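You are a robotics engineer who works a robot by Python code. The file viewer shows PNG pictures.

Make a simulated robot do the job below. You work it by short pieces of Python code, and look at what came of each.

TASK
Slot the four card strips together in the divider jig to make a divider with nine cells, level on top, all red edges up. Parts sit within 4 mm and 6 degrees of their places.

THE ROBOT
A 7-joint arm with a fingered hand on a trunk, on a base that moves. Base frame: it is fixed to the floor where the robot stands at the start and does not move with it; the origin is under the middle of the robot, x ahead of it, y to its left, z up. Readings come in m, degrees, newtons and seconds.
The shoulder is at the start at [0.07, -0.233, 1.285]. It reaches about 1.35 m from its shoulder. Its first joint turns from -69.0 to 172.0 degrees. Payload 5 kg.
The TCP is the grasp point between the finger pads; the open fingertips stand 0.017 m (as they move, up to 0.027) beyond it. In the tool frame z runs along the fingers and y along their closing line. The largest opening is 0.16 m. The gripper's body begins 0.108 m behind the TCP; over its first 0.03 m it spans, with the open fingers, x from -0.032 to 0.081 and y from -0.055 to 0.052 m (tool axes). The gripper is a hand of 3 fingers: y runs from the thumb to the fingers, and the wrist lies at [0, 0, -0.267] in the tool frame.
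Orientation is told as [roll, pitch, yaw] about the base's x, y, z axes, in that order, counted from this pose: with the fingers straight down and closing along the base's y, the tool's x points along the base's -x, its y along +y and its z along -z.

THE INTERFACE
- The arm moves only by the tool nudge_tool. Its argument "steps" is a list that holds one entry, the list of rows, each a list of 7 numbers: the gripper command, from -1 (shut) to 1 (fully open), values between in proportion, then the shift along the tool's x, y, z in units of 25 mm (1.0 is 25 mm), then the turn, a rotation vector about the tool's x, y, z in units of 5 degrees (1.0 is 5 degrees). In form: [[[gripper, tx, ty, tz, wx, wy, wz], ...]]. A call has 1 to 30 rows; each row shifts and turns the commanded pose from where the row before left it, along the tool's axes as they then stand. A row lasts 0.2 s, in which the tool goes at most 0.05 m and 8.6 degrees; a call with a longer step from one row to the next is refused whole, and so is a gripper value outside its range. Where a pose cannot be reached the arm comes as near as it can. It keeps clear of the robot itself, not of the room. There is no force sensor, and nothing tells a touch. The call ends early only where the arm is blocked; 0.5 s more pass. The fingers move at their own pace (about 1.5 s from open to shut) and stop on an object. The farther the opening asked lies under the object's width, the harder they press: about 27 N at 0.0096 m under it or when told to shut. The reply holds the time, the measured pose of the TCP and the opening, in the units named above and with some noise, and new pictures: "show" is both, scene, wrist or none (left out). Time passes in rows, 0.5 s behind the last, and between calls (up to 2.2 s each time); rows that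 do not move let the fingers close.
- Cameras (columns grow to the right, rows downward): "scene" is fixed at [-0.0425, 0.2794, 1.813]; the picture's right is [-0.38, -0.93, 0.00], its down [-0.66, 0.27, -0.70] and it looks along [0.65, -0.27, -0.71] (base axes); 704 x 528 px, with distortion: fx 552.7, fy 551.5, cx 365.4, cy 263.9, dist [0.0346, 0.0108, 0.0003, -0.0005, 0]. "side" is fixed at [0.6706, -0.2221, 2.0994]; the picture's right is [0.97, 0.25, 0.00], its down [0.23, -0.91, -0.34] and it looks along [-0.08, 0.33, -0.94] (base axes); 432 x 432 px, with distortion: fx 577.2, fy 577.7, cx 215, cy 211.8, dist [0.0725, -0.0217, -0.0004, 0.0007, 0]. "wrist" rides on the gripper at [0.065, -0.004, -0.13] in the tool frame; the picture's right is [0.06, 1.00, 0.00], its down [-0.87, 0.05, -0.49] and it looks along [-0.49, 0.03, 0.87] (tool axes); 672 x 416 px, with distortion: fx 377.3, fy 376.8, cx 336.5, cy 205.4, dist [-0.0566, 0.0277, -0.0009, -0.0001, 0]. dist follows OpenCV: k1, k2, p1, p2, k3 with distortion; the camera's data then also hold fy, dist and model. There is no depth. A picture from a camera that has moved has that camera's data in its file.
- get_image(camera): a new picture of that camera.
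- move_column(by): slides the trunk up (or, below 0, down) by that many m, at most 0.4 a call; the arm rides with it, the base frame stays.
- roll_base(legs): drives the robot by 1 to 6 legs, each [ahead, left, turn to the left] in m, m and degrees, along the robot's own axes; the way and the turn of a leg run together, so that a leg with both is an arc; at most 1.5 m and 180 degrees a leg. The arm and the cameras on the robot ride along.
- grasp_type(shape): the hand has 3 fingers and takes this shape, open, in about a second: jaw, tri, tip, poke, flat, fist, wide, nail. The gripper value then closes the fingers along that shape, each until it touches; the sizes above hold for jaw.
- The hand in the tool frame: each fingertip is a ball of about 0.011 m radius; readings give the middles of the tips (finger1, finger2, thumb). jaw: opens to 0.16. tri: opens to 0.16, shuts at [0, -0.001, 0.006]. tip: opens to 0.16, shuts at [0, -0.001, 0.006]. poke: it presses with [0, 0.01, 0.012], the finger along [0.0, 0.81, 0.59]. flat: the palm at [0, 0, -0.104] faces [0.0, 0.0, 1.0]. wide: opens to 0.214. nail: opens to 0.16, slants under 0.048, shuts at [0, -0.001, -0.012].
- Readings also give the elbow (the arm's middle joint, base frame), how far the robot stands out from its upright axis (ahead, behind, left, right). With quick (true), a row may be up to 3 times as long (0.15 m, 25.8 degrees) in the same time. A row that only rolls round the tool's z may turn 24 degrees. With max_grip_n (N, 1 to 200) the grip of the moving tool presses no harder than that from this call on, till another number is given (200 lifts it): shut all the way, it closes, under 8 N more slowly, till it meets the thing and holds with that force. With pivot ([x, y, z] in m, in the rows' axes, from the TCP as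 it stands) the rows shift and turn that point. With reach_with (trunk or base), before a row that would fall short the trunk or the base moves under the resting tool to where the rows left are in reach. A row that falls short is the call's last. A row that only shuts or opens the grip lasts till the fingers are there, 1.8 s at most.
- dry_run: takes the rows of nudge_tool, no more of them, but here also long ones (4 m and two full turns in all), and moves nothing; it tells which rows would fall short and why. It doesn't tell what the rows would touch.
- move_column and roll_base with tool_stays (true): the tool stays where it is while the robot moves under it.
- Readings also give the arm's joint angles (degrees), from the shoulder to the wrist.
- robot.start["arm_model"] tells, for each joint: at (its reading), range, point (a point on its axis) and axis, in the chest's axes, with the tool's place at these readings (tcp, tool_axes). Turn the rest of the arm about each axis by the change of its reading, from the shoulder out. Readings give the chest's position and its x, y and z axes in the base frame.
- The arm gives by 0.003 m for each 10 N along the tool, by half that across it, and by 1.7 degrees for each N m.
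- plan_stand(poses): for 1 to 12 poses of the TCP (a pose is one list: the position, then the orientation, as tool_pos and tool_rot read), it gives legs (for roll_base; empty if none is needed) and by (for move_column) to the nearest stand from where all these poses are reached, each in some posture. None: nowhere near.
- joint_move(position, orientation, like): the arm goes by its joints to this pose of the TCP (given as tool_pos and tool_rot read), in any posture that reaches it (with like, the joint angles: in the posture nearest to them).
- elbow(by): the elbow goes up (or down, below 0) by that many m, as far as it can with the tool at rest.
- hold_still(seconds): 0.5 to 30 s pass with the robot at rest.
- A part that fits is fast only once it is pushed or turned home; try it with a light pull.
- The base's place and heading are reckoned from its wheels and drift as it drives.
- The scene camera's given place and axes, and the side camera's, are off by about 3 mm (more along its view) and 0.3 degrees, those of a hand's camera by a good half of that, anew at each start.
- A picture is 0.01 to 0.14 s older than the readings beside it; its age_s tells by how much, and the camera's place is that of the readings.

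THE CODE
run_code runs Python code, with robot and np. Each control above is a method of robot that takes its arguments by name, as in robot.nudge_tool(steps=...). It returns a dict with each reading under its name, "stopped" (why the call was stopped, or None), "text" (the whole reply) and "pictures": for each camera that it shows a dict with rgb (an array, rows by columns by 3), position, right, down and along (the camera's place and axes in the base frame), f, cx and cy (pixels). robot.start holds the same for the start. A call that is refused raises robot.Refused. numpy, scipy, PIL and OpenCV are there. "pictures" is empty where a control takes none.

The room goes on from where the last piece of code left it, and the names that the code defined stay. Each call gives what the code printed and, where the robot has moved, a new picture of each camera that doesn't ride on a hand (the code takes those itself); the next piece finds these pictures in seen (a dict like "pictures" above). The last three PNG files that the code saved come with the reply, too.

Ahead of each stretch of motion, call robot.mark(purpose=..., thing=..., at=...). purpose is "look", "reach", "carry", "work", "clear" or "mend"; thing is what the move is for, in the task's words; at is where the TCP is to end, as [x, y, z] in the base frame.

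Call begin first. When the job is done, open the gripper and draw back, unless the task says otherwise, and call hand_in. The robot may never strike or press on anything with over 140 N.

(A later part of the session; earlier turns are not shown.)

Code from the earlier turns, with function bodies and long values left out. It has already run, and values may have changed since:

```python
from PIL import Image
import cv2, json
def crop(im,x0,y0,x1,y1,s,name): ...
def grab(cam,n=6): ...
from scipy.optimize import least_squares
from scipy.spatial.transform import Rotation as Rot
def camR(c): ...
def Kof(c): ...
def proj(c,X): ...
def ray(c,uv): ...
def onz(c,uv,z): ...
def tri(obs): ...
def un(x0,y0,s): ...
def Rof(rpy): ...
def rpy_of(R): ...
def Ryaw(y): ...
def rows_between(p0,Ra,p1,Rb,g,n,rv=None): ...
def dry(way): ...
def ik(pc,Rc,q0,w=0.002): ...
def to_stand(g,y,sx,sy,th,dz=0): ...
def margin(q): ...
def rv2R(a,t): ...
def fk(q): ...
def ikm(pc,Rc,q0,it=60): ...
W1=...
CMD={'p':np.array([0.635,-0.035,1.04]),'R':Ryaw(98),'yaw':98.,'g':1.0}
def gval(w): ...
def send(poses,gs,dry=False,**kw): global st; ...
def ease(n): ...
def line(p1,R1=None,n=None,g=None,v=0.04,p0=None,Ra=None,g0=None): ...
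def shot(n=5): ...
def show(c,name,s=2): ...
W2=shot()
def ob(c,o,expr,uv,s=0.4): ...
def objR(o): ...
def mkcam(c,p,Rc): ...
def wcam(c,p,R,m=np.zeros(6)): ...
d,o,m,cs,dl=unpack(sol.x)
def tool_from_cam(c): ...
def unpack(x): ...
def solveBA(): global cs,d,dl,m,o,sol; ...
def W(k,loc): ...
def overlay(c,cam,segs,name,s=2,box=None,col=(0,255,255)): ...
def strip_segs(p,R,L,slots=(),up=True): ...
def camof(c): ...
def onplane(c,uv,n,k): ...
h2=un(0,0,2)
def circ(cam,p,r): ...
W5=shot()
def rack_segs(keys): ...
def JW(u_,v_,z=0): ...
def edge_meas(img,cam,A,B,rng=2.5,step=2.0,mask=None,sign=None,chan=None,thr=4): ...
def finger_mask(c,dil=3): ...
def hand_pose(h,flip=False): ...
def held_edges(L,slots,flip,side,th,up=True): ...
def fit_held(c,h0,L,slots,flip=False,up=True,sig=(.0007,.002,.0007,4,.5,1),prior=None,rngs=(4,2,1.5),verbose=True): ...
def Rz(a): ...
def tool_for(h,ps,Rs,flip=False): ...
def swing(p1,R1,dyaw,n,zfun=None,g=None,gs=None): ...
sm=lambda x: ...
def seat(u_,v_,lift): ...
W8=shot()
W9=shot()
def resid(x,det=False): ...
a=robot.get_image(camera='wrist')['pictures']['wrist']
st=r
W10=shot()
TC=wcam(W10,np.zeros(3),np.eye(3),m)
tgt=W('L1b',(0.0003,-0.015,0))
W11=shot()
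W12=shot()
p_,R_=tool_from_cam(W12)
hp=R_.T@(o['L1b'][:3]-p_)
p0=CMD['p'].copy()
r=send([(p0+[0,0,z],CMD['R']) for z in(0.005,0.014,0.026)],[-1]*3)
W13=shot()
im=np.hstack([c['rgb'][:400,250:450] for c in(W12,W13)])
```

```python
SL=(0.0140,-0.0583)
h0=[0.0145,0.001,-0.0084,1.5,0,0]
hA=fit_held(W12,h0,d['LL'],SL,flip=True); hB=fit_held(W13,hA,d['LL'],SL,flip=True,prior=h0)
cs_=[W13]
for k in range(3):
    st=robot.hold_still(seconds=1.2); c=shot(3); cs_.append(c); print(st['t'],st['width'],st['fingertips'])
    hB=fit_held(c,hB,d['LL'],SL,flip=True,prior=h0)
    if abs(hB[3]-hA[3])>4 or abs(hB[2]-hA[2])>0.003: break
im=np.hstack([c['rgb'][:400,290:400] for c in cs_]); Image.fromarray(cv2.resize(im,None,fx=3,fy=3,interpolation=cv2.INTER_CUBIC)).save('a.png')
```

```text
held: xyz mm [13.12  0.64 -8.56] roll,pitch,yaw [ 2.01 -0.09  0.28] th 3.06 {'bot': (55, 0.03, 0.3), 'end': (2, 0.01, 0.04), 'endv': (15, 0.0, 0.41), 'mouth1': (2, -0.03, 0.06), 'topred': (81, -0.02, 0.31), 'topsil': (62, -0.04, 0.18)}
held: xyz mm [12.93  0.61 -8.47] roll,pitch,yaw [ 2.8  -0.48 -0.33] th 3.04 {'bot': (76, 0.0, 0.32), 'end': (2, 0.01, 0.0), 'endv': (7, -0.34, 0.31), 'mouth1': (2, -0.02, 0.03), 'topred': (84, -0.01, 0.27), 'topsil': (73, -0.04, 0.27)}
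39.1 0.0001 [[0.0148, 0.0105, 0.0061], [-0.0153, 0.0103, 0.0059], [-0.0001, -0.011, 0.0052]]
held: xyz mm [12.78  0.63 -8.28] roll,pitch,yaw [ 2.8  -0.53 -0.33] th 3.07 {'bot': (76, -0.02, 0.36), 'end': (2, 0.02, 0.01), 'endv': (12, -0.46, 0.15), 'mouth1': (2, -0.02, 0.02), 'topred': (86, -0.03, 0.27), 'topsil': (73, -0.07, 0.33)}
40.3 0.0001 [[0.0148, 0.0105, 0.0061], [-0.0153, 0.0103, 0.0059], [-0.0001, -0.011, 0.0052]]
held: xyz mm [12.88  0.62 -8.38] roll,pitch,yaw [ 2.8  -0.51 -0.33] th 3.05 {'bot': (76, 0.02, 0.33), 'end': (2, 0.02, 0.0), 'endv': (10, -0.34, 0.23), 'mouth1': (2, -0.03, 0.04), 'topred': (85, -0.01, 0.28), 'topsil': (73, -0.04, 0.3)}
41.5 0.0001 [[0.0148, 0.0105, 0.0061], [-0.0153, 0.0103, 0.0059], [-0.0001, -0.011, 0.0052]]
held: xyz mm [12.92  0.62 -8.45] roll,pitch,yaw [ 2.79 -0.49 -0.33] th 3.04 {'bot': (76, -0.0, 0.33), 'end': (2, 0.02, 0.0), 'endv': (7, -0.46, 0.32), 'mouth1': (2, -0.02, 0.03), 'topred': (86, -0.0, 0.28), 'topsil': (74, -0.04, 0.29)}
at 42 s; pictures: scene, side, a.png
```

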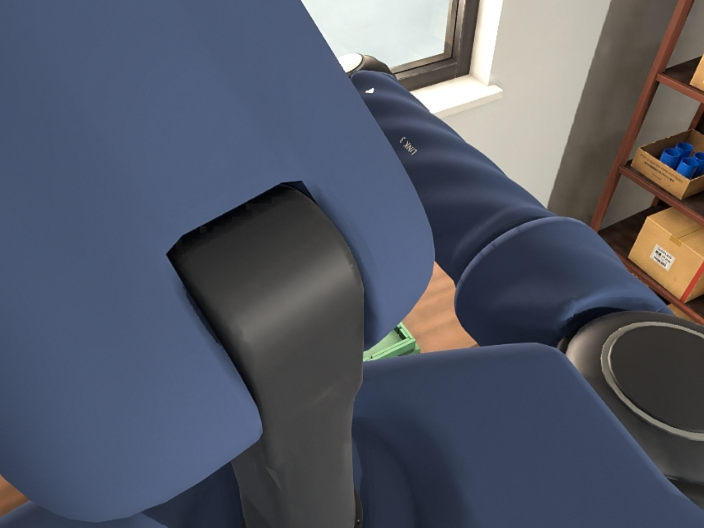

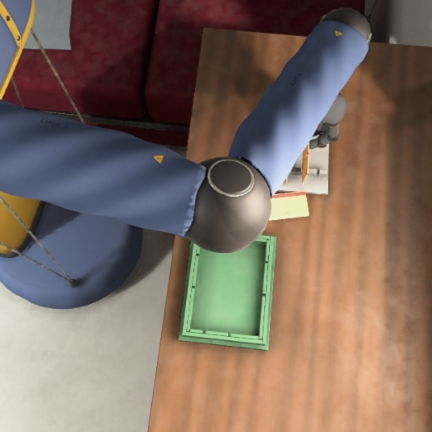

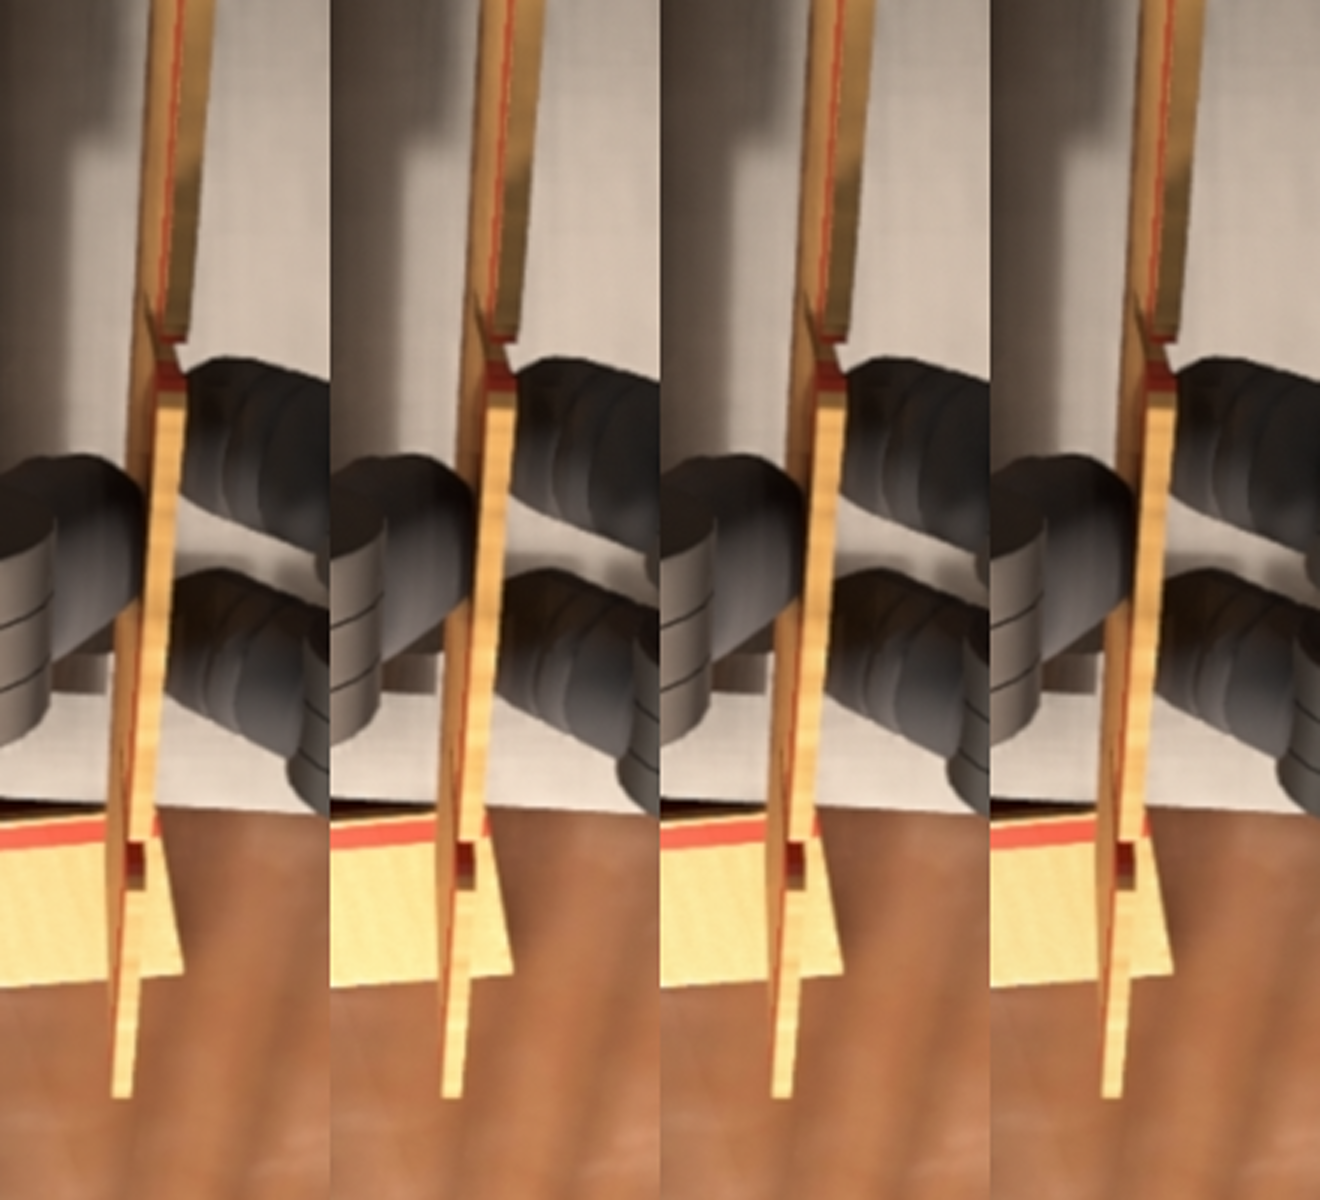

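```python
hL=hB.copy(); hL[0]=0.0135; hL[4]=-0.2
pt,Rt=tool_for(hL,seat(d['u2'],0,d['h']+0.010),Rz(o['J'][3]+180),True); print(pt,rpy_of(Rt))
p0=CMD['p'].copy(); up=[(p0+[0,0,z],CMD['R']) for z in(0.015,0.035,0.052)]
keep=CMD['p']; CMD['p']=up[-1][0]
P,G=swing(pt,Rt,178.3,27,zfun=lambda a,z0,z1:z0+0.008*sm(a/.08)+(z1-z0-0.008)*sm((a-.55)/.45)); CMD['p']=keep
P=up+P; G=[-1]*len(P)
print(send(P,G,dry=True)['text'])
r=send(P,G)
W14=shot(); show(W14,'a.png')
```

```text
[0.6398 0.0672 0.9442] [ 2.791   0.2159 97.8337]
every row is in reach
fingertips at the last pose, as now bent (base frame): [[0.632, 0.051, 0.938], [0.628, 0.081, 0.938], [0.651, 0.069, 0.938]]
t 48.0 stopped None pos [0.6392, 0.0697, 0.9447] rot [2.7, 0.2, 97.6] w 0.0001 | err mm [-0.6  2.5  0.5] deg [ 0.03 -0.09 -0.23]
  q [100.3, 36.4, -125.6, 112.1, -61.1, -0.9, -25.3] tips [[0.0148, 0.0105, 0.0061], [-0.0156, 0.0098, 0.0071], [0.0003, -0.0125, 0.0051]]
{"joints allow a turn about the tool's z of": [200.0, -150.0]}
at 48 s; pictures: scene, side, a.png
```

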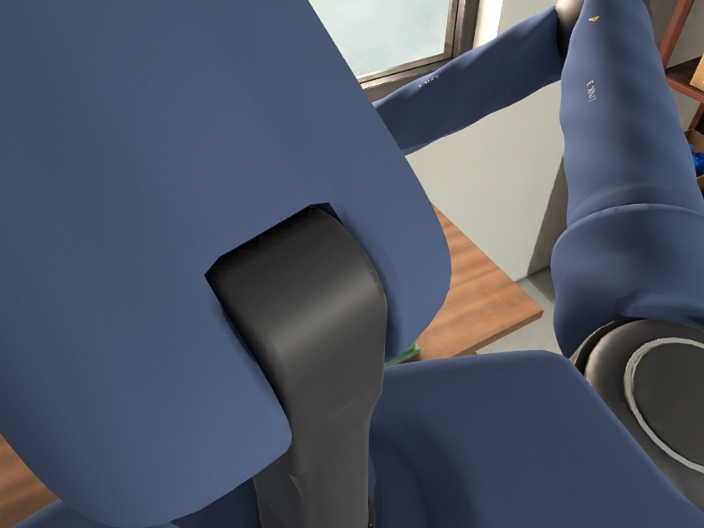

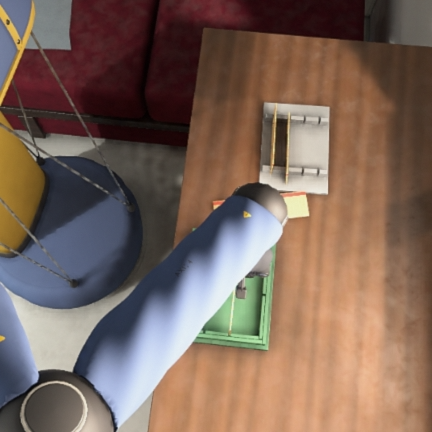

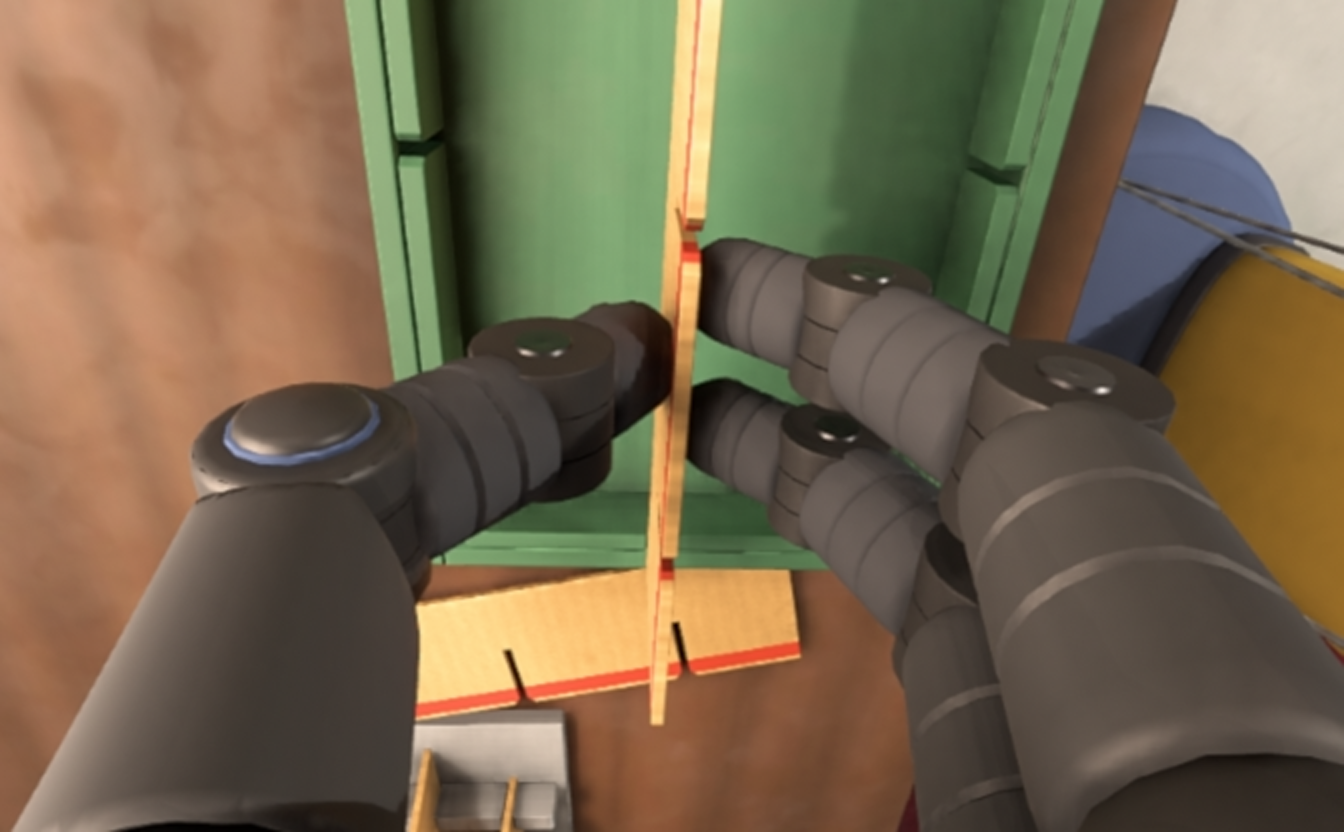

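```python
JK=['ao','bo','ai','bi','am','bm','u1','u2','v1','v2','gw']
def jig_edges(d):
    ao,bo,ai,bi,am,bm,u1,u2,v1,v2,gw=[d[k] for k in JK]; E=[]; g=gw+.002
    for s in(-1,1):
        E+=[('ao',(s*ao,-bo+.002,0),(s*ao,bo-.002,0),1),('bo',(-ao+.002,s*bo,0),(ao-.002,s*bo,0),1)]
        for a,b in((-bi+.003,v1-g),(v1+g,v2-g),(v2+g,bi-.003)): E+=[('ai',(s*ai,a,0),(s*ai,b,0),1)]
        for a,b in((-ai+.003,u1-g),(u1+g,u2-g),(u2+g,ai-.003)): E+=[('bi',(a,s*bi,0),(b,s*bi,0),1)]
        for e in(-gw,gw):
            for v in(v1,v2): E+=[('gv',(s*(ai+.0012),v+e,0),(s*(am-.0015),v+e,0),.6)]
            for u_ in(u1,u2): E+=[('gu',(u_+e,s*(bi+.0012),0),(u_+e,s*(bm-.0015),0),.9)]
    return E
def jig_segs(J=None,dd=None):
    J=o['J'] if J is None else J; dd=dd or d; R=objR(J)
    return [(J[:3]+R@np.array(a),J[:3]+R@np.array(b)) for _,a,b,_ in jig_edges(dd)]
def occl_mask(c):
    im=c['f32']; r_,g_,b_=im[...,0],im[...,1],im[...,2]
    green=(g_>r_*1.08)&(g_>b_*1.08)
    card=(r_>g_*1.05)&(g_>b_*1.35)&(r_>150)|((r_>1.8*g_)&(r_>110))
    card=cv2.dilate(card.astype(np.uint8),np.ones((7,7),np.uint8))>0
    near=cv2.dilate(green.astype(np.uint8),np.ones((5,5),np.uint8))>0
    return finger_mask(c,4)|~near|card
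def meas_jig(c,cam,J,dd,rng):
    R=objR(J); mk=occl_mask(c); M=[]
    for i,(nm,a,b,s) in enumerate(jig_edges(dd)):
        for t,q,nn,g in edge_meas(c['f32'],cam,J[:3]+R@np.array(a),J[:3]+R@np.array(b),min(rng,1.5) if nm[0]=='g' else rng,step=1.5 if nm[0]=='g' else 5,mask=mk,thr=9): M.append((i,t,q,nn,s,nm))
    return M
def edge_res(M,cam,J,dd):
    E=jig_edges(dd); A=np.array([e[1] for e in E]); B=np.array([e[2] for e in E]); I=np.array([a[0] for a in M]); t=np.array([a[1] for a in M])[:,None]
    X=(A[I]*(1-t)+B[I]*t)@objR(J).T+J[:3]
    return ((proj(cam,X)-np.array([a[2] for a in M]))*np.array([a[3] for a in M])).sum(1)
def fit_cam(c,rngs=(4,2.5,1.5),verbose=True,e0=None):
    p,R=tool_from_cam(c); e=np.zeros(6) if e0 is None else np.array(e0,float)
    mk=lambda e:wcam(c,p+e[:3],Rot.from_rotvec(e[3:]).as_matrix()@R,m)
    for rng in rngs:
        M=meas_jig(c,mk(e),o['J'],d,rng); s=np.array([a[4] for a in M])
        e=least_squares(lambda e:np.r_[edge_res(M,mk(e),o['J'],d)/s/.6,e[:3]/.001,e[3:]/np.radians(.2)],e,loss='soft_l1',f_scale=.7,x_scale=.001).x
    r_=edge_res(M,mk(e),o['J'],d); nm=np.array([a[5] for a in M])
    if verbose: print('cam corr mm',(e[:3]*1e3).round(2),'deg',np.degrees(e[3:]).round(2),{str(k):(int((nm==k).sum()),float(np.median(r_[nm==k]).round(2)),float(np.std(r_[nm==k]).round(2))) for k in np.unique(nm)})
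    c['e']=e; c['fp']=p+e[:3]; c['fR']=Rot.from_rotvec(e[3:]).as_matrix()@R; c['cam']=mk(e); return c['cam']
views=[W1,W2,W8,W9,W14]
for c,k in zip(views,('W1','W2','W8','W9',None)): fit_cam(c,e0=dl[k] if k else None)
# joint refinement of the jig's sizes over all five views
FK=['ao','bo','ai','bi','u1','u2','v1','v2','gw']
for it in range(2):
    Ms=[meas_jig(c,c['cam'],o['J'],d,1.5) for c in views]; base=[tool_from_cam(c) for c in views]
    def f(x):
        dd=dict(d); dd.update(zip(FK,x[:9])); J=o['J'].copy(); J[:4]=x[9:13]; out=[]
        for i,(c,M,(p,R)) in enumerate(zip(views,Ms,base)):
            e=x[13+6*i:19+6*i]; cam=wcam(c,p+e[:3],Rot.from_rotvec(e[3:]).as_matrix()@R,m)
            out+=[edge_res(M,cam,J,dd)/np.array([a[4] for a in M])/.6,e[:3]/.001,e[3:]/np.radians(.2)]
        return np.concatenate(out+[[(J[2]-0.8842)/.0005]])
    x=least_squares(f,np.r_[[d[k] for k in FK],o['J'][:4],np.concatenate([c['e'] for c in views])],loss='soft_l1',f_scale=.7,x_scale='jac').x
    d.update(zip(FK,x[:9])); o['J'][:4]=x[9:13]
    for i,c in enumerate(views): fit_cam(c,(1.5,),it==1,x[13+6*i:19+6*i])
print({k:float(round(d[k]*1e3,2)) for k in FK},o['J'])
h14=fit_held(W14,hL,d['LL'],SL,flip=True,sig=(.001,.002,.001,4,2,1))
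def held_world(c,h,flip): p,R=hand_pose(h,flip); return c['fp']+c['fR']@p,c['fR']@R
def report(c,h,flip,L):
    ps,Rs=held_world(c,h,flip); RJ=objR(o['J'])
    for nm,l in(('top mid',(0,0,0)),('bot +y',(0,L/2,-d['H'])),('bot -y',(0,-L/2,-d['H'])),('top +y',(0,L/2,0)),('top -y',(0,-L/2,0))): print('  ',nm,((ps+Rs@np.array(l)-o['J'][:3])@RJ*1e3).round(2))
report(W14,h14,True,d['LL'])
sg=jig_segs()+strip_segs(*held_world(W14,h14,True),d['LL'],SL)
overlay(W14,W14['cam'],sg,'a.png',3.6,(160,0,560,200)); overlay(W14,W14['cam'],sg,'b.png',6,(200,200,440,380)); overlay(W1,W1['cam'],jig_segs(),'c.png',4,(195,15,465,310))
```

```text
cam corr mm [ 0.39  0.33 -0.54] deg [ 0.24  0.04 -0.04] {'ai': (70, 0.01, 0.23), 'ao': (79, 0.09, 0.31), 'bi': (53, -0.12, 0.11), 'bo': (68, 0.06, 0.12), 'gu': (15, -0.07, 0.62), 'gv': (10, 0.21, 0.35)}
cam corr mm [-0.48 -0.27 -1.29] deg [-0.17  0.19 -0.07] {'ai': (44, -0.08, 0.23), 'ao': (57, 0.0, 0.14), 'bi': (24, 0.15, 0.13), 'bo': (32, -0.01, 0.13), 'gu': (3, 1.34, 0.35), 'gv': (9, 0.09, 0.53)}
cam corr mm [-0.38  0.99 -0.77] deg [-0.16  0.18 -0.07] {'ai': (52, -0.06, 0.13), 'ao': (56, 0.09, 0.13), 'bi': (29, 0.02, 0.07), 'gu': (4, 0.53, 0.2), 'gv': (26, 0.03, 0.38)}
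cam corr mm [-0.08 -0.68  0.36] deg [ 0.01 -0.14  0.27] {'ai': (23, 0.33, 0.12), 'ao': (28, -0.26, 0.14), 'bi': (31, -0.06, 0.12), 'bo': (21, 0.01, 0.07), 'gu': (7, -0.61, 0.64), 'gv': (8, 0.25, 0.31)}
cam corr mm [-0.54 -0.59  0.44] deg [ 0.09  0.02 -0.02] {'ai': (57, -0.01, 0.08), 'ao': (69, 0.0, 0.07), 'bi': (21, 0.09, 0.3), 'bo': (15, -0.13, 0.12), 'gv': (18, 0.04, 0.85)}
cam corr mm [0.82 0.64 0.16] deg [ 0.15  0.07 -0.01] {'ai': (72, -0.02, 0.18), 'ao': (78, 0.02, 0.26), 'bi': (53, -0.04, 0.12), 'bo': (68, 0.03, 0.11), 'gu': (15, -0.09, 0.33), 'gv': (16, 0.25, 0.83)}
cam corr mm [-0.46 -0.47 -0.31] deg [-0.06  0.03 -0.03] {'ai': (44, -0.06, 0.17), 'ao': (58, 0.02, 0.09), 'bi': (24, -0.02, 0.11), 'bo': (32, 0.06, 0.08), 'gu': (3, -0.66, 0.84), 'gv': (12, 0.09, 0.23)}
cam corr mm [-0.3   0.41 -0.58] deg [ 0.15  0.09 -0.08] {'ai': (52, -0.05, 0.15), 'ao': (55, -0.03, 0.13), 'bi': (30, -0.01, 0.08), 'gu': (6, 0.09, 0.35), 'gv': (26, -0.02, 0.54)}
cam corr mm [ 0.35 -0.1   0.47] deg [-0.01 -0.18  0.25] {'ai': (23, 0.27, 0.12), 'ao': (28, -0.22, 0.13), 'bi': (30, -0.08, 0.13), 'bo': (21, 0.01, 0.06), 'gu': (8, -0.15, 0.51), 'gv': (8, 0.42, 0.56)}
cam corr mm [-0.22 -0.39  0.77] deg [ 0.04  0.02 -0.01] {'ai': (57, -0.0, 0.15), 'ao': (69, 0.0, 0.12), 'bi': (20, 0.08, 0.25), 'bo': (14, -0.06, 0.13), 'gv': (18, -0.05, 0.24)}
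{'ao': 86.85, 'bo': 116.7, 'ai': 72.83, 'bi': 102.73, 'u1': -41.02, 'u2': 10.78, 'v1': -14.86, 'v2': 56.96, 'gw': 2.76} [0.6313 0.0526 0.8841 8.1555 0.001  0.0139]
held: xyz mm [13.29  0.05 -8.47] roll,pitch,yaw [ 3.11  0.47 -0.09] th 3.02 {'bot': (80, 0.01, 0.21), 'end': (2, 0.01, 0.0), 'mouth0': (3, 0.02, 0.04), 'mouth1': (2, -0.01, 0.0), 'topred': (75, -0.02, 0.29), 'topsil': (88, 0.01, 0.21)}
   top mid [11.03  0.82 69.14]
   bot +y [  10.97 -108.28   12.07]
   bot -y [ 12.11 108.39   9.26]
   top +y [  10.46 -107.52   70.54]
   top -y [ 11.6  109.15  67.74]
at 48 s; pictures: a.png, b.png, c.png
```

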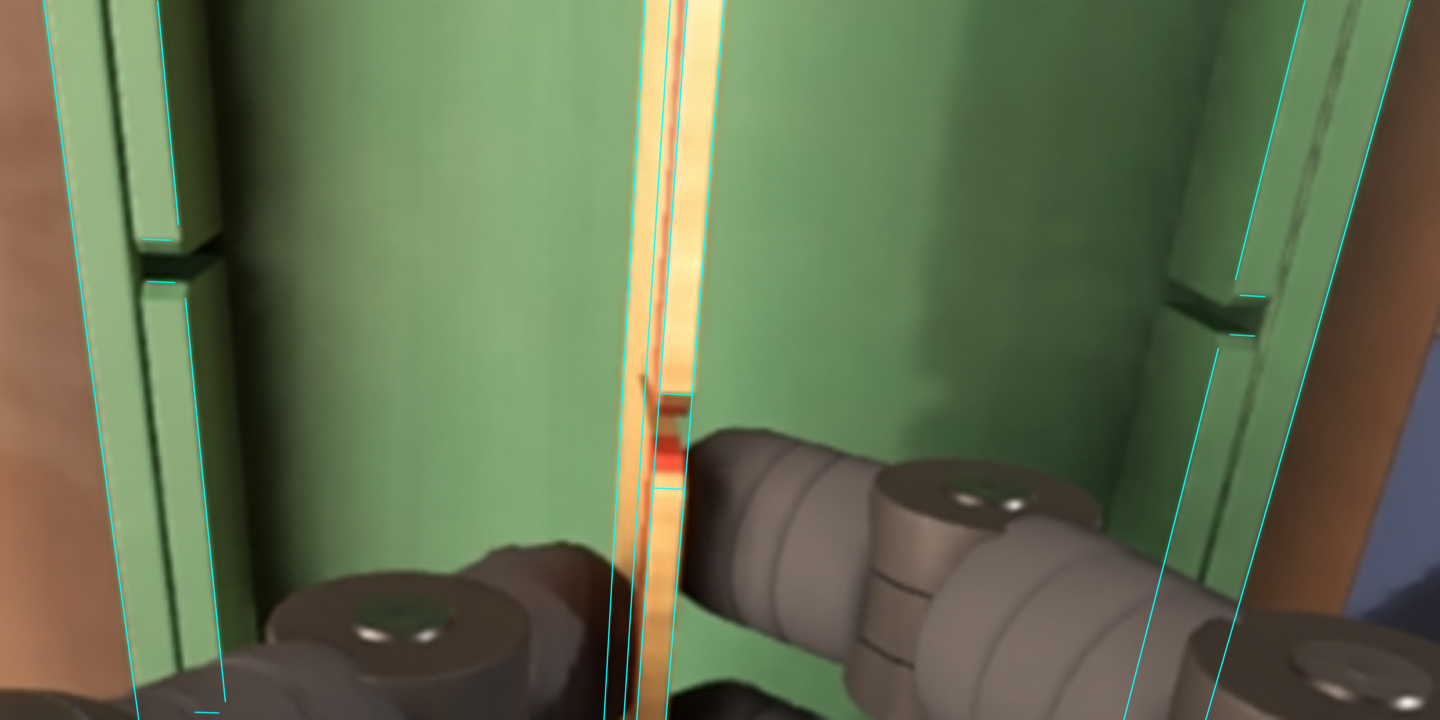

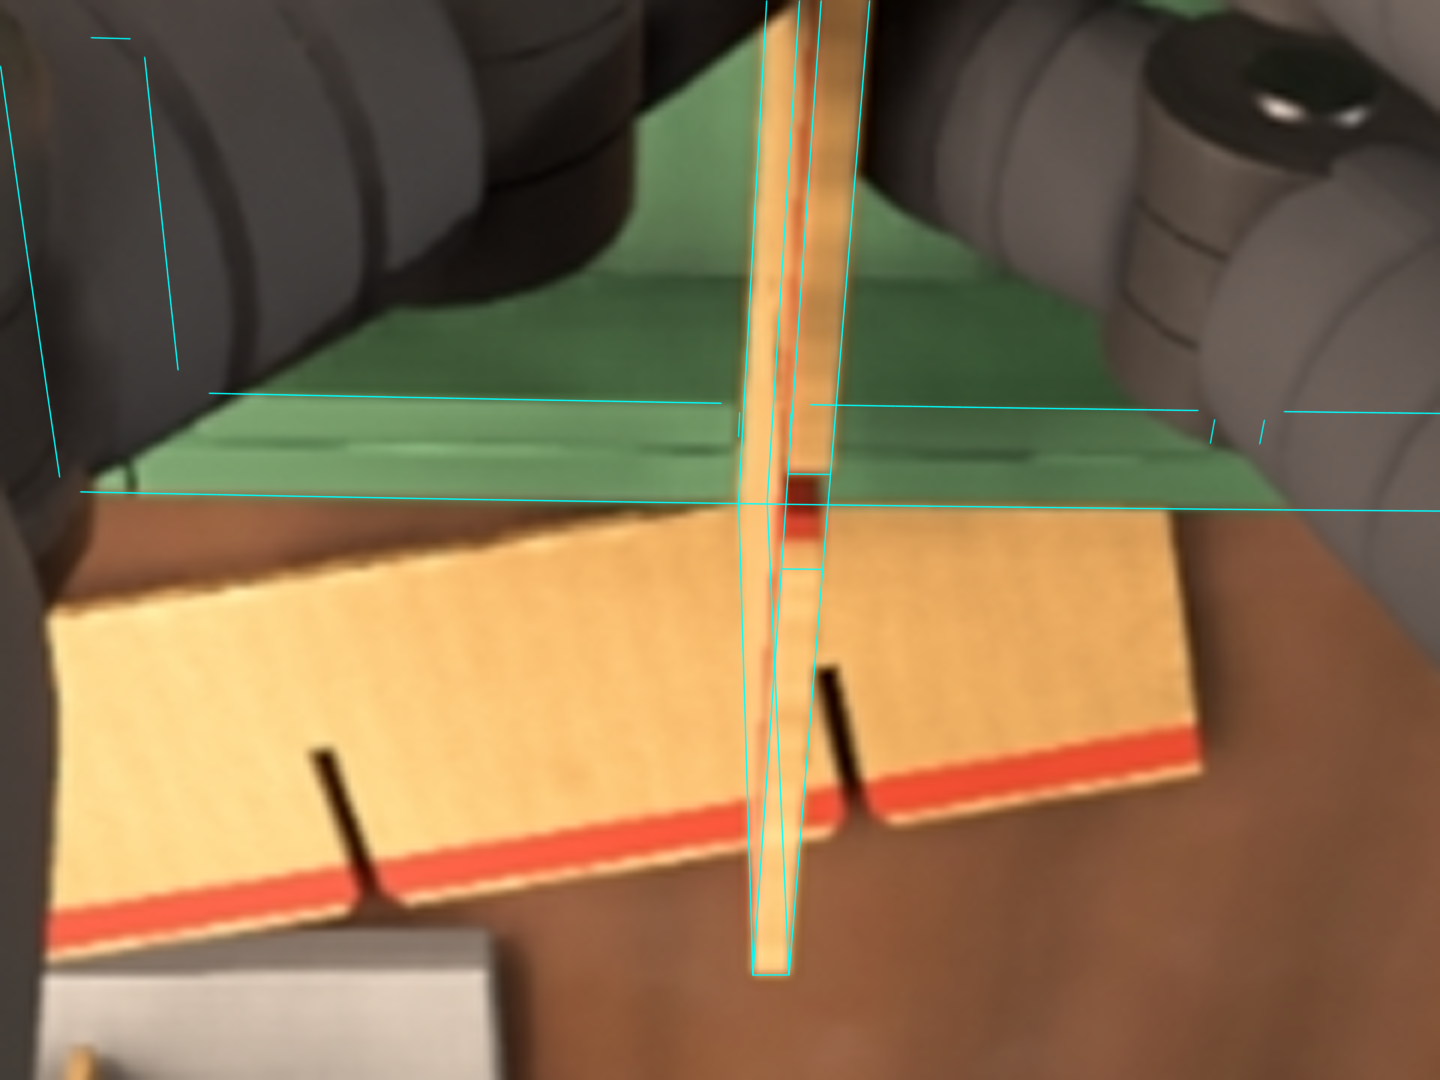

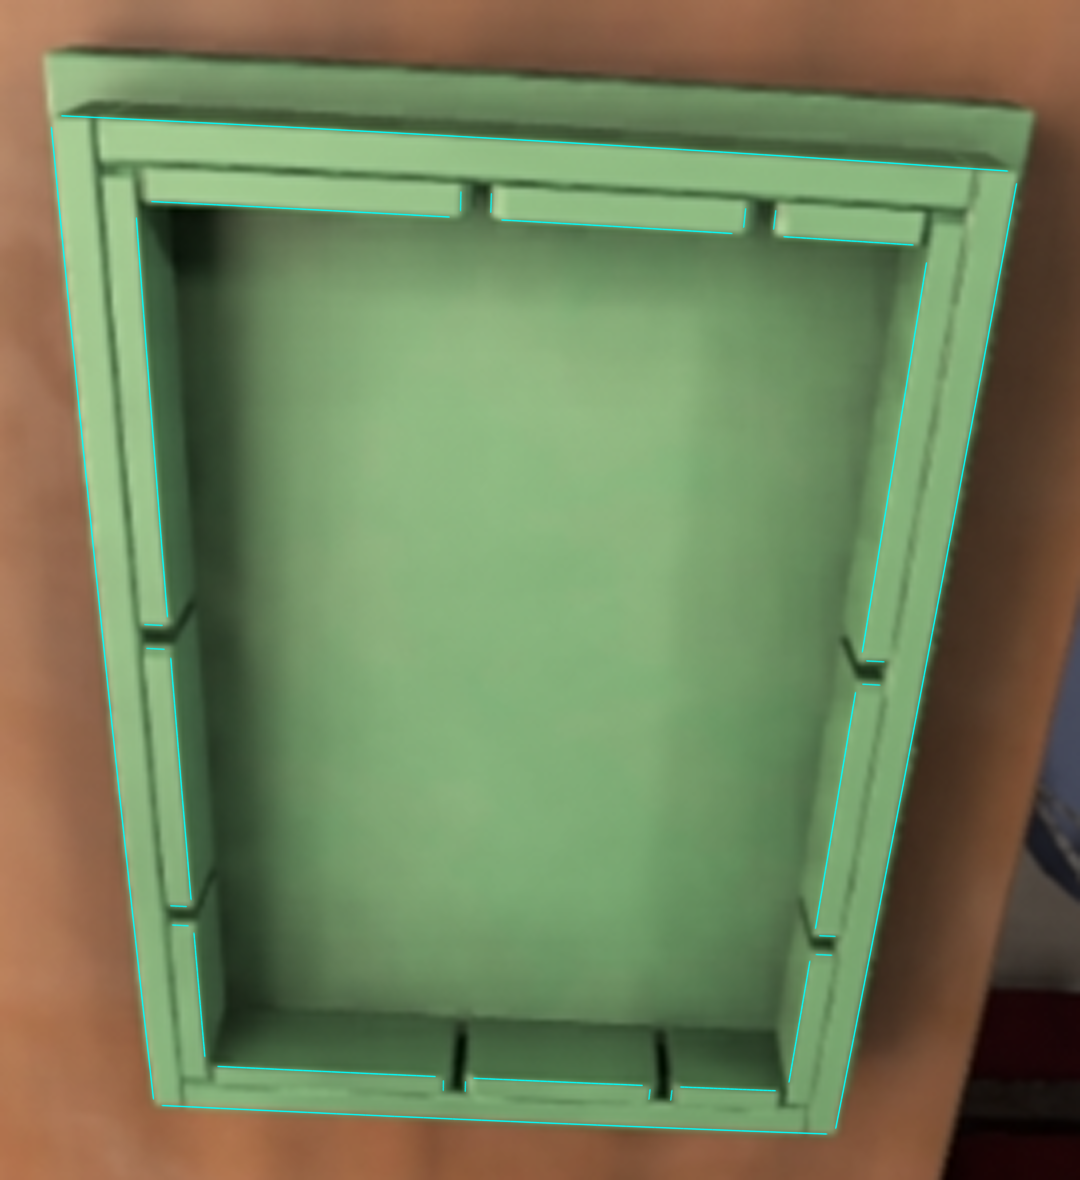

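```python
d['u1']=-0.0412; d['u2']=0.0107; d['v1']=-0.0143; d['v2']=0.0578
def corrected(c,h,flip,ps,Rs,k=1.0):
    pd,Rd=tool_for(h,ps,Rs,flip)
    dR=Rot.from_rotvec(k*Rot.from_matrix(Rd@c['fR'].T).as_rotvec()).as_matrix()
    return c['cmd_p']+(pd-c['fp']),dR@c['cmd_R']
def look(h,flip,L,slots,up=True,prior=None,sig=(.001,.002,.001,4,2,1)):
    c=shot(4); fit_cam(c); h=fit_held(c,h,L,slots,flip=flip,up=up,sig=sig,prior=prior); report(c,h,flip,L); return c,h
RsL=Rz(o['J'][3]+180)
pt,Rt=corrected(W14,h14,True,seat(d['u2'],0,d['h']+0.003),RsL)
r=send(*line(pt,Rt,n=2))
c,hh=look(h14,True,d['LL'],SL)
```

```text
t 48.6 stopped None pos [0.6398, 0.0669, 0.9356] rot [3.3, -0.3, 98.1] w 0.0001 | err mm [ 0.4  0.5 -1.1] deg [-0.21 -0.02 -0.03]
  q [99.6, 36.4, -125.8, 111.2, -60.6, -0.4, -26.7] tips [[0.0148, 0.0105, 0.0061], [-0.0156, 0.0098, 0.0071], [0.0003, -0.0125, 0.0051]]
{"joints allow a turn about the tool's z of": [200.0, -150.0]}
cam corr mm [-0.09  0.48  0.91] deg [-0.36  0.06 -0.01] {'ai': (58, -0.06, 0.19), 'ao': (66, 0.07, 0.22), 'bi': (27, 0.15, 0.1), 'bo': (11, -0.09, 0.12), 'gu': (1, 1.21, 0.0), 'gv': (18, -0.02, 0.28)}
held: xyz mm [13.2   0.02 -8.34] roll,pitch,yaw [3.1  0.54 0.05] th 3.04 {'bot': (80, -0.01, 0.22), 'end': (2, -0.0, 0.01), 'endv': (3, 0.14, 0.05), 'mouth0': (3, -0.01, 0.06), 'mouth1': (2, 0.01, 0.01), 'topred': (77, -0.02, 0.26), 'topsil': (89, -0.02, 0.23)}
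   top mid [11.29  0.1  61.15]
   bot +y [  11.01 -108.9     3.9 ]
   bot -y [ 10.9  107.78   1.44]
   top +y [  11.34 -108.24   62.38]
   top -y [ 11.23 108.44  59.92]
at 49 s; pictures: scene, side
```

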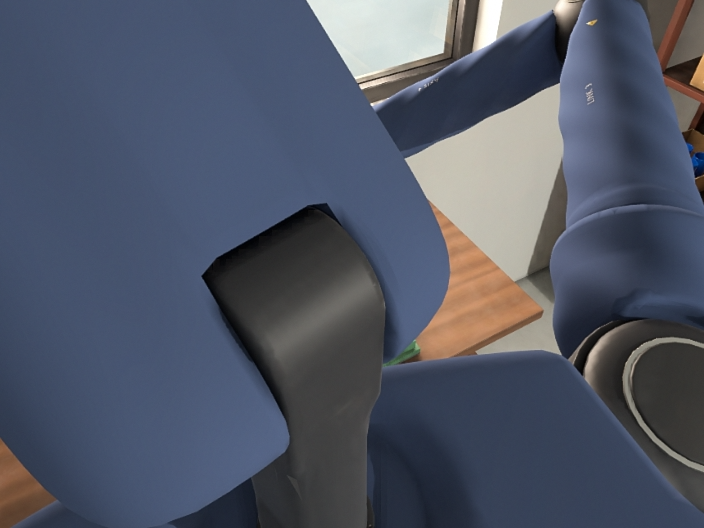

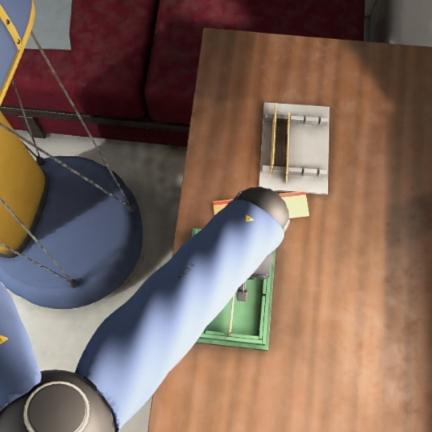

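```python
pt,Rt=corrected(c,hh,True,seat(d['u2'],0,d['h']-0.007),RsL,k=0.6)
P1,G1=line(pt+[0,0,0.0085],Rt,n=1); P2,G2=line(pt,Rt,n=3,p0=P1[-1][0],Ra=Rt)
r=send(P1+P2,G1+G2)
c,hh=look(hh,True,d['LL'],SL); show(c,'a.png')
```

```text
t 49.7 stopped None pos [0.6406, 0.0687, 0.9261] rot [3.1, -0.8, 98.3] w 0.0001 | err mm [ 1.7  2.4 -1.1] deg [-0.09 -0.01  0.18]
  q [98.6, 36.6, -125.8, 110.7, -59.8, -1.0, -27.3] tips [[0.0148, 0.0105, 0.0061], [-0.0156, 0.0098, 0.0071], [0.0003, -0.0125, 0.0051]]
{"joints allow a turn about the tool's z of": [200.0, -150.0]}
cam corr mm [-0.67 -0.5   1.34] deg [ 0.37  0.06 -0.16] {'ai': (60, 0.04, 0.19), 'ao': (64, -0.01, 0.16), 'bi': (29, -0.13, 0.11), 'bo': (10, 0.11, 0.05), 'gv': (5, 0.11, 0.04)}
held: xyz mm [13.21  0.02 -8.41] roll,pitch,yaw [3.07 0.56 0.11] th 3.06 {'bot': (79, -0.01, 0.2), 'end': (2, -0.0, 0.01), 'endv': (6, -0.01, 0.07), 'mouth0': (3, 0.0, 0.1), 'mouth1': (2, 0.0, 0.0), 'topred': (83, -0.02, 0.2), 'topsil': (86, -0.02, 0.17)}
   top mid [10.4  -0.74 50.61]
   bot +y [  10.18 -108.54   -8.88]
   bot -y [ 10.4  108.15  -6.86]
   top +y [  10.29 -109.08   49.6 ]
   top -y [ 10.51 107.6   51.62]
at 50 s; pictures: scene, side, a.png
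```

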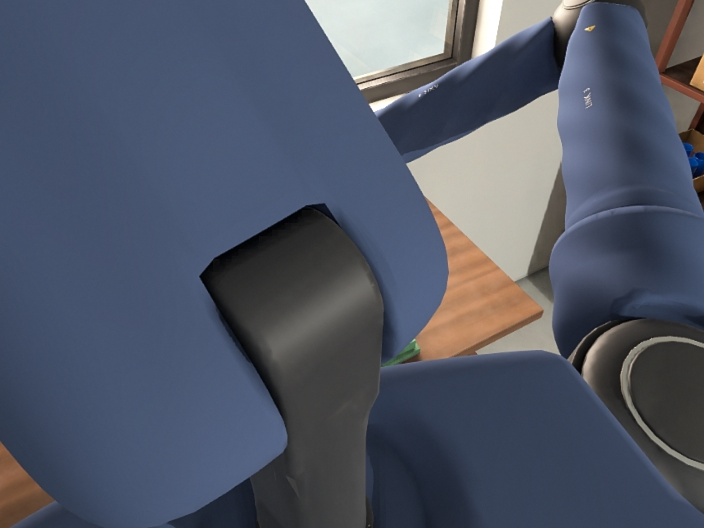

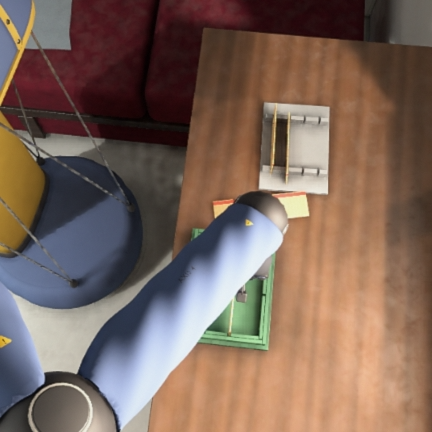

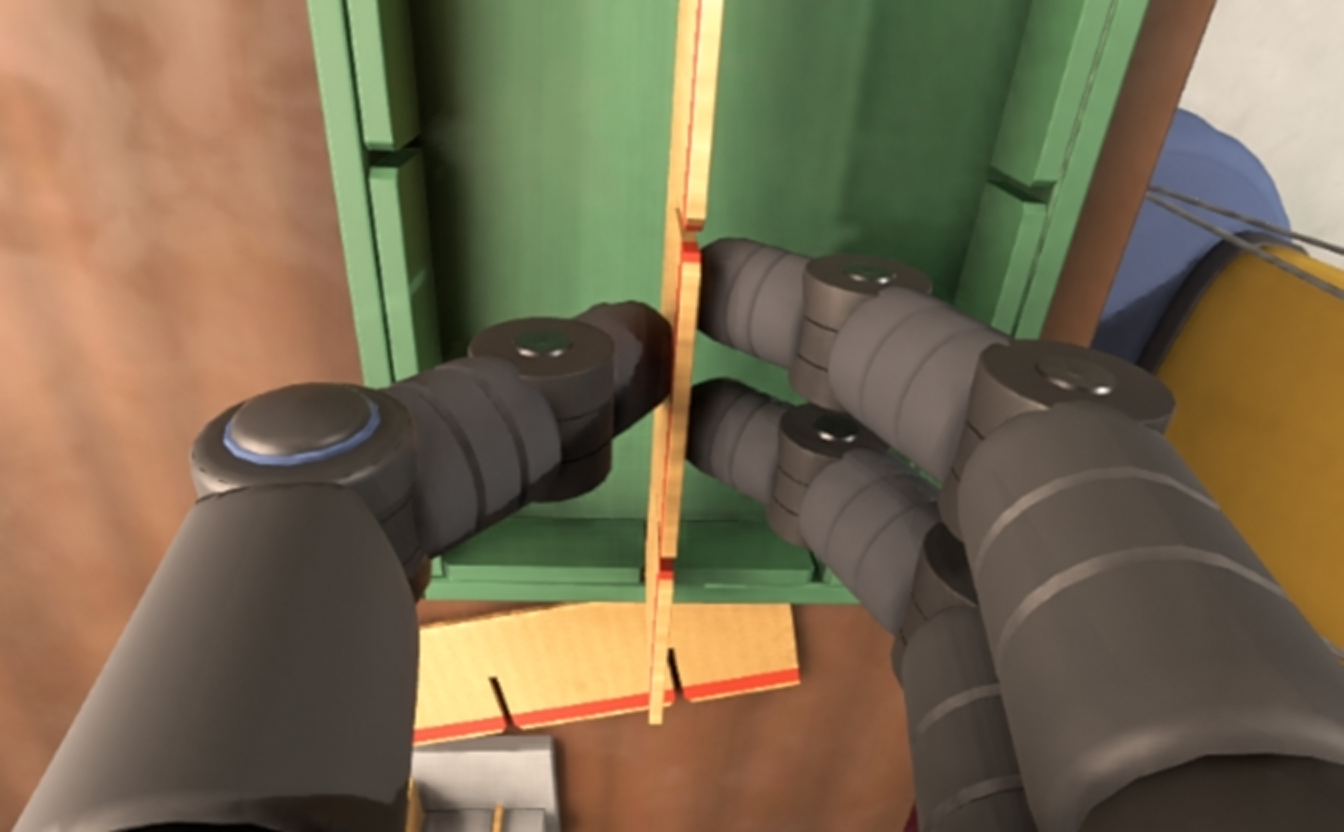

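```python
pt,Rt=corrected(c,hh,True,seat(d['u2'],0,-0.0012),RsL,k=0.4)
pt[:2]=c['cmd_p'][:2]+0.4*(pt[:2]-c['cmd_p'][:2])
r=send(*line(pt,Rt,n=4))
c,hh=look(hh,True,d['LL'],SL); show(c,'a.png'); W15=c; h15=hh
```

```text
t 51.0 stopped None pos [0.6386, 0.0672, 0.9104] rot [3.1, -1.0, 98.3] w 0.0001 | err mm [-0.4  0.6 -1.3] deg [0.32 0.09 0.16]
  q [95.5, 37.8, -122.5, 110.2, -62.0, -2.8, -28.4] tips [[0.015, 0.0084, 0.0065], [-0.0148, 0.0083, 0.0063], [0.0003, -0.0125, 0.0051]]
{"joints allow a turn about the tool's z of": [200.0, -150.0]}
cam corr mm [ 0.66 -0.19  1.32] deg [-0.27 -0.02 -0.08] {'ai': (63, -0.1, 0.26), 'ao': (70, 0.06, 0.24), 'bi': (32, 0.08, 0.1), 'bo': (15, -0.03, 0.09), 'gu': (2, 1.02, 0.21), 'gv': (22, -0.03, 0.36)}
held: xyz mm [13.21 -0.05 -8.27] roll,pitch,yaw [2.87 0.09 0.21] th 3.08 {'bot': (79, 0.01, 0.12), 'endv': (11, -0.06, 0.07), 'mouth0': (3, 0.0, 0.04), 'mouth1': (2, 0.0, 0.02), 'topred': (84, -0.01, 0.3), 'topsil': (86, 0.0, 0.16)}
   top mid [10.12 -0.01 36.19]
   bot +y [   9.54 -107.97  -23.  ]
   bot -y [ 10.2  108.72 -21.58]
   top +y [   9.79 -108.35   35.48]
   top -y [ 10.45 108.34  36.9 ]
at 51 s; pictures: scene, side, a.png
```

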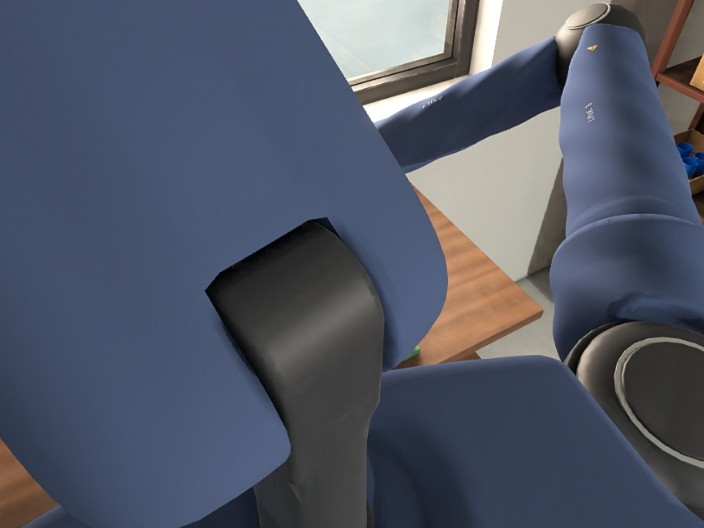

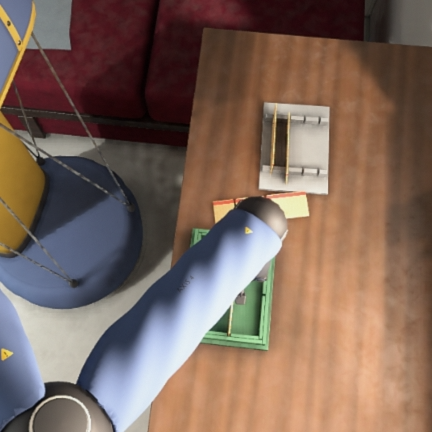

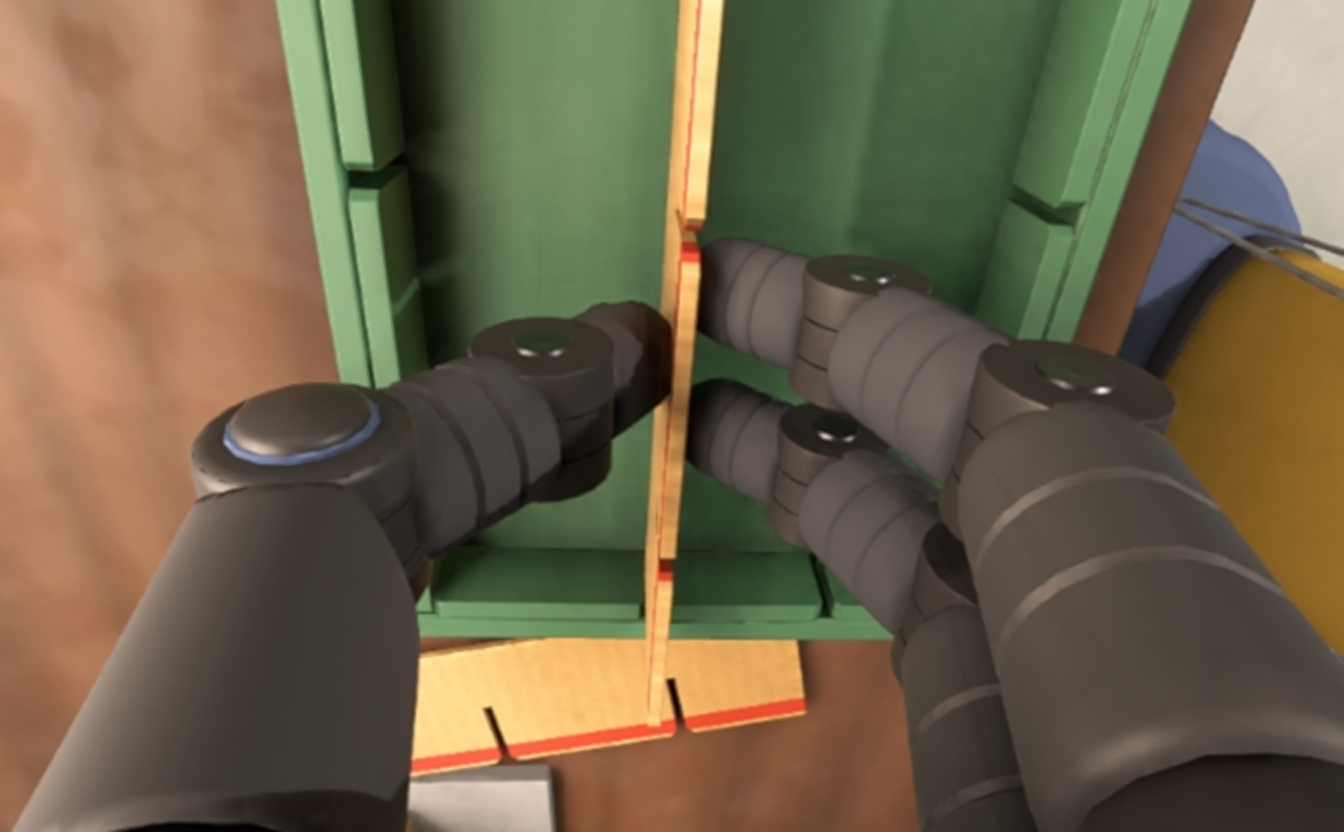

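```python
dirv=lambda a:np.array([np.cos(np.radians(a)),np.sin(np.radians(a)),0])
zt=0.8435
print('edge W1',onz(W1['cam'],[h2(1003,5),h2(935,335),h2(870,590),h2(822,760)],zt))
print('edge W9',onz(W9['cam'],[h2(30,10),h2(70,160),h2(135,395)],zt))
print('edge side',onz(cs['D0'],[(203,29),(175,235),(148,431)],zt))
def Rside(phi,tilt=0,up=1):
    z=-dirv(phi)*np.cos(np.radians(tilt))+np.array([0,0,-np.sin(np.radians(tilt))]); x=np.cross([0,0,up],z); x/=np.linalg.norm(x); return np.c_[x,np.cross(z,x),z]
ch=np.array(st['chest position']); qn=np.array(st['joint angles'])
def track(path,q):
    worst=99; 
    for p,R in path:
        q,e=ikm(p-ch,R,q,25); worst=min(worst,margin(q).min()-500*e)
    return q,worst
for up in(1,-1):
  for phi in(215,235,255,275):
    p=np.array([0.44,0.30,0.846]); R=Rside(phi,0,up); yaw=phi-270 if up==1 else phi-90
    q,_=ikm(np.array([0.45,0.25,0.95])-ch,Ryaw(yaw),np.r_[qn[:6],70-yaw],60)
    P,_=line(p,R,n=12,p0=[0.45,0.25,0.95],Ra=Ryaw(yaw))
    q,w=track(P,q); pp=fk(q)[2]+ch
    print(up,phi,q.round(0),round(w,1),'elbow',pp[3].round(2),'wrist',pp[5].round(2))
```

```text
edge W1 [[ 0.5232 -0.1191  0.8435]
 [ 0.4991  0.0189  0.8435]
 [ 0.4768  0.1799  0.8435]
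 [ 0.457   0.3379  0.8435]]
edge W9 [[0.4626 0.3169 0.8435]
 [0.4685 0.2669 0.8435]
 [0.4821 0.1662 0.8435]]
edge side [[ 0.4036  0.6975  0.8435]
 [ 0.4837  0.1406  0.8435]
 [ 0.5433 -0.2716  0.8435]]
1 215 [ -3.  40. -74. 114.  43.   7.  16.] 4.9 elbow [ 0.04 -0.29  1.01] wrist [0.22 0.15 0.85]
1 235 [ 16.  48. -90. 112.  34.  13.  28.] 6.6 elbow [ 0.16 -0.35  1.08] wrist [0.29 0.08 0.85]
1 255 [ 28.  51. -94. 108.  18.  25.  34.] 9.4 elbow [ 0.23 -0.37  1.12] wrist [0.37 0.04 0.85]
1 275 [ 37.  49. -94. 102.  -2.  40.  33.] 12.2 elbow [ 0.29 -0.35  1.14] wrist [0.46 0.03 0.85]
-1 215 [  12.   41.  -94.  113.   57.    3. -159.] 4.9 elbow [ 0.14 -0.3   1.02] wrist [0.22 0.15 0.85]
-1 235 [  22.   48.  -98.  112.   40.   12. -150.] 6.6 elbow [ 0.2  -0.35  1.09] wrist [0.29 0.08 0.85]
-1 255 [  30.   51.  -97.  108.   20.   25. -145.] 9.4 elbow [ 0.24 -0.37  1.13] wrist [0.37 0.04 0.85]
-1 275 [  41.   49. -101.  102.    4.   40. -144.] 12.2 elbow [ 0.31 -0.35  1.16] wrist [0.46 0.03 0.85]
at 51 s; pictures: none, as the robot has not moved
```

```python
def rect(c,ang,a,b):
    R=Rz(ang)[:2,:2]; return np.array(c[:2])+np.array([[a,b],[-a,b],[-a,-b],[a,-b]])@R.T
def sep(A,B):
    best=-9
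    for P in(A,B):
        for i in range(2):
            n=P[i]-P[i+1]; n=n/np.linalg.norm(n); a=A@n; b=B@n; best=max(best,a.min()-b.max(),b.min()-a.max())
    return best
JB=rect(o['J'],o['J'][3],d['ab'],d['bb']); KB=rect(o['K'],o['K'][3],d['ka'],d['kb'])
E0=np.array([0.4821,0.155,0]); EN=dirv(8.0); inside=lambda p:(np.r_[p[:2],0]-E0)@EN
Fc=W('F',(d['H']/2,0,0)); th0=o['F'][3]+90; print(Fc,th0)
def clear(c,th):
    A=rect(c,th,d['LL']/2,d['H']/2); c=np.r_[c[:2],0]
    tips=[c+dirv(th)*-0.068,c+dirv(th)*-0.017+dirv(th+90)*.015,c+dirv(th)*-0.017-dirv(th+90)*.015]
    return sep(A,JB),sep(A,KB),min(inside(t) for t in tips)
for th in range(5,165,10):
    best=max(((min(clear([x,y],th)),x,y) for x in np.arange(.48,.58,.005) for y in np.arange(.22,.31,.005)))
    print(th,np.round(best,3))
```

```text
[0.658  0.2503 0.8479] 21.0150844002993
5 [0.027 0.575 0.235]
15 [0.019 0.565 0.225]
25 [0.008 0.55  0.22 ]
35 [0.01  0.545 0.23 ]
45 [0.01  0.535 0.24 ]
55 [0.017 0.53  0.275]
65 [0.026 0.525 0.305]
75 [0.03  0.52  0.305]
85 [0.03  0.51  0.305]
95 [0.033 0.51  0.305]
105 [0.032 0.51  0.305]
115 [0.031 0.505 0.305]
125 [0.033 0.505 0.305]
135 [0.039 0.505 0.305]
145 [0.043 0.505 0.305]
155 [0.04  0.5   0.285]
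at 51 s; pictures: none, as the robot has not moved
```

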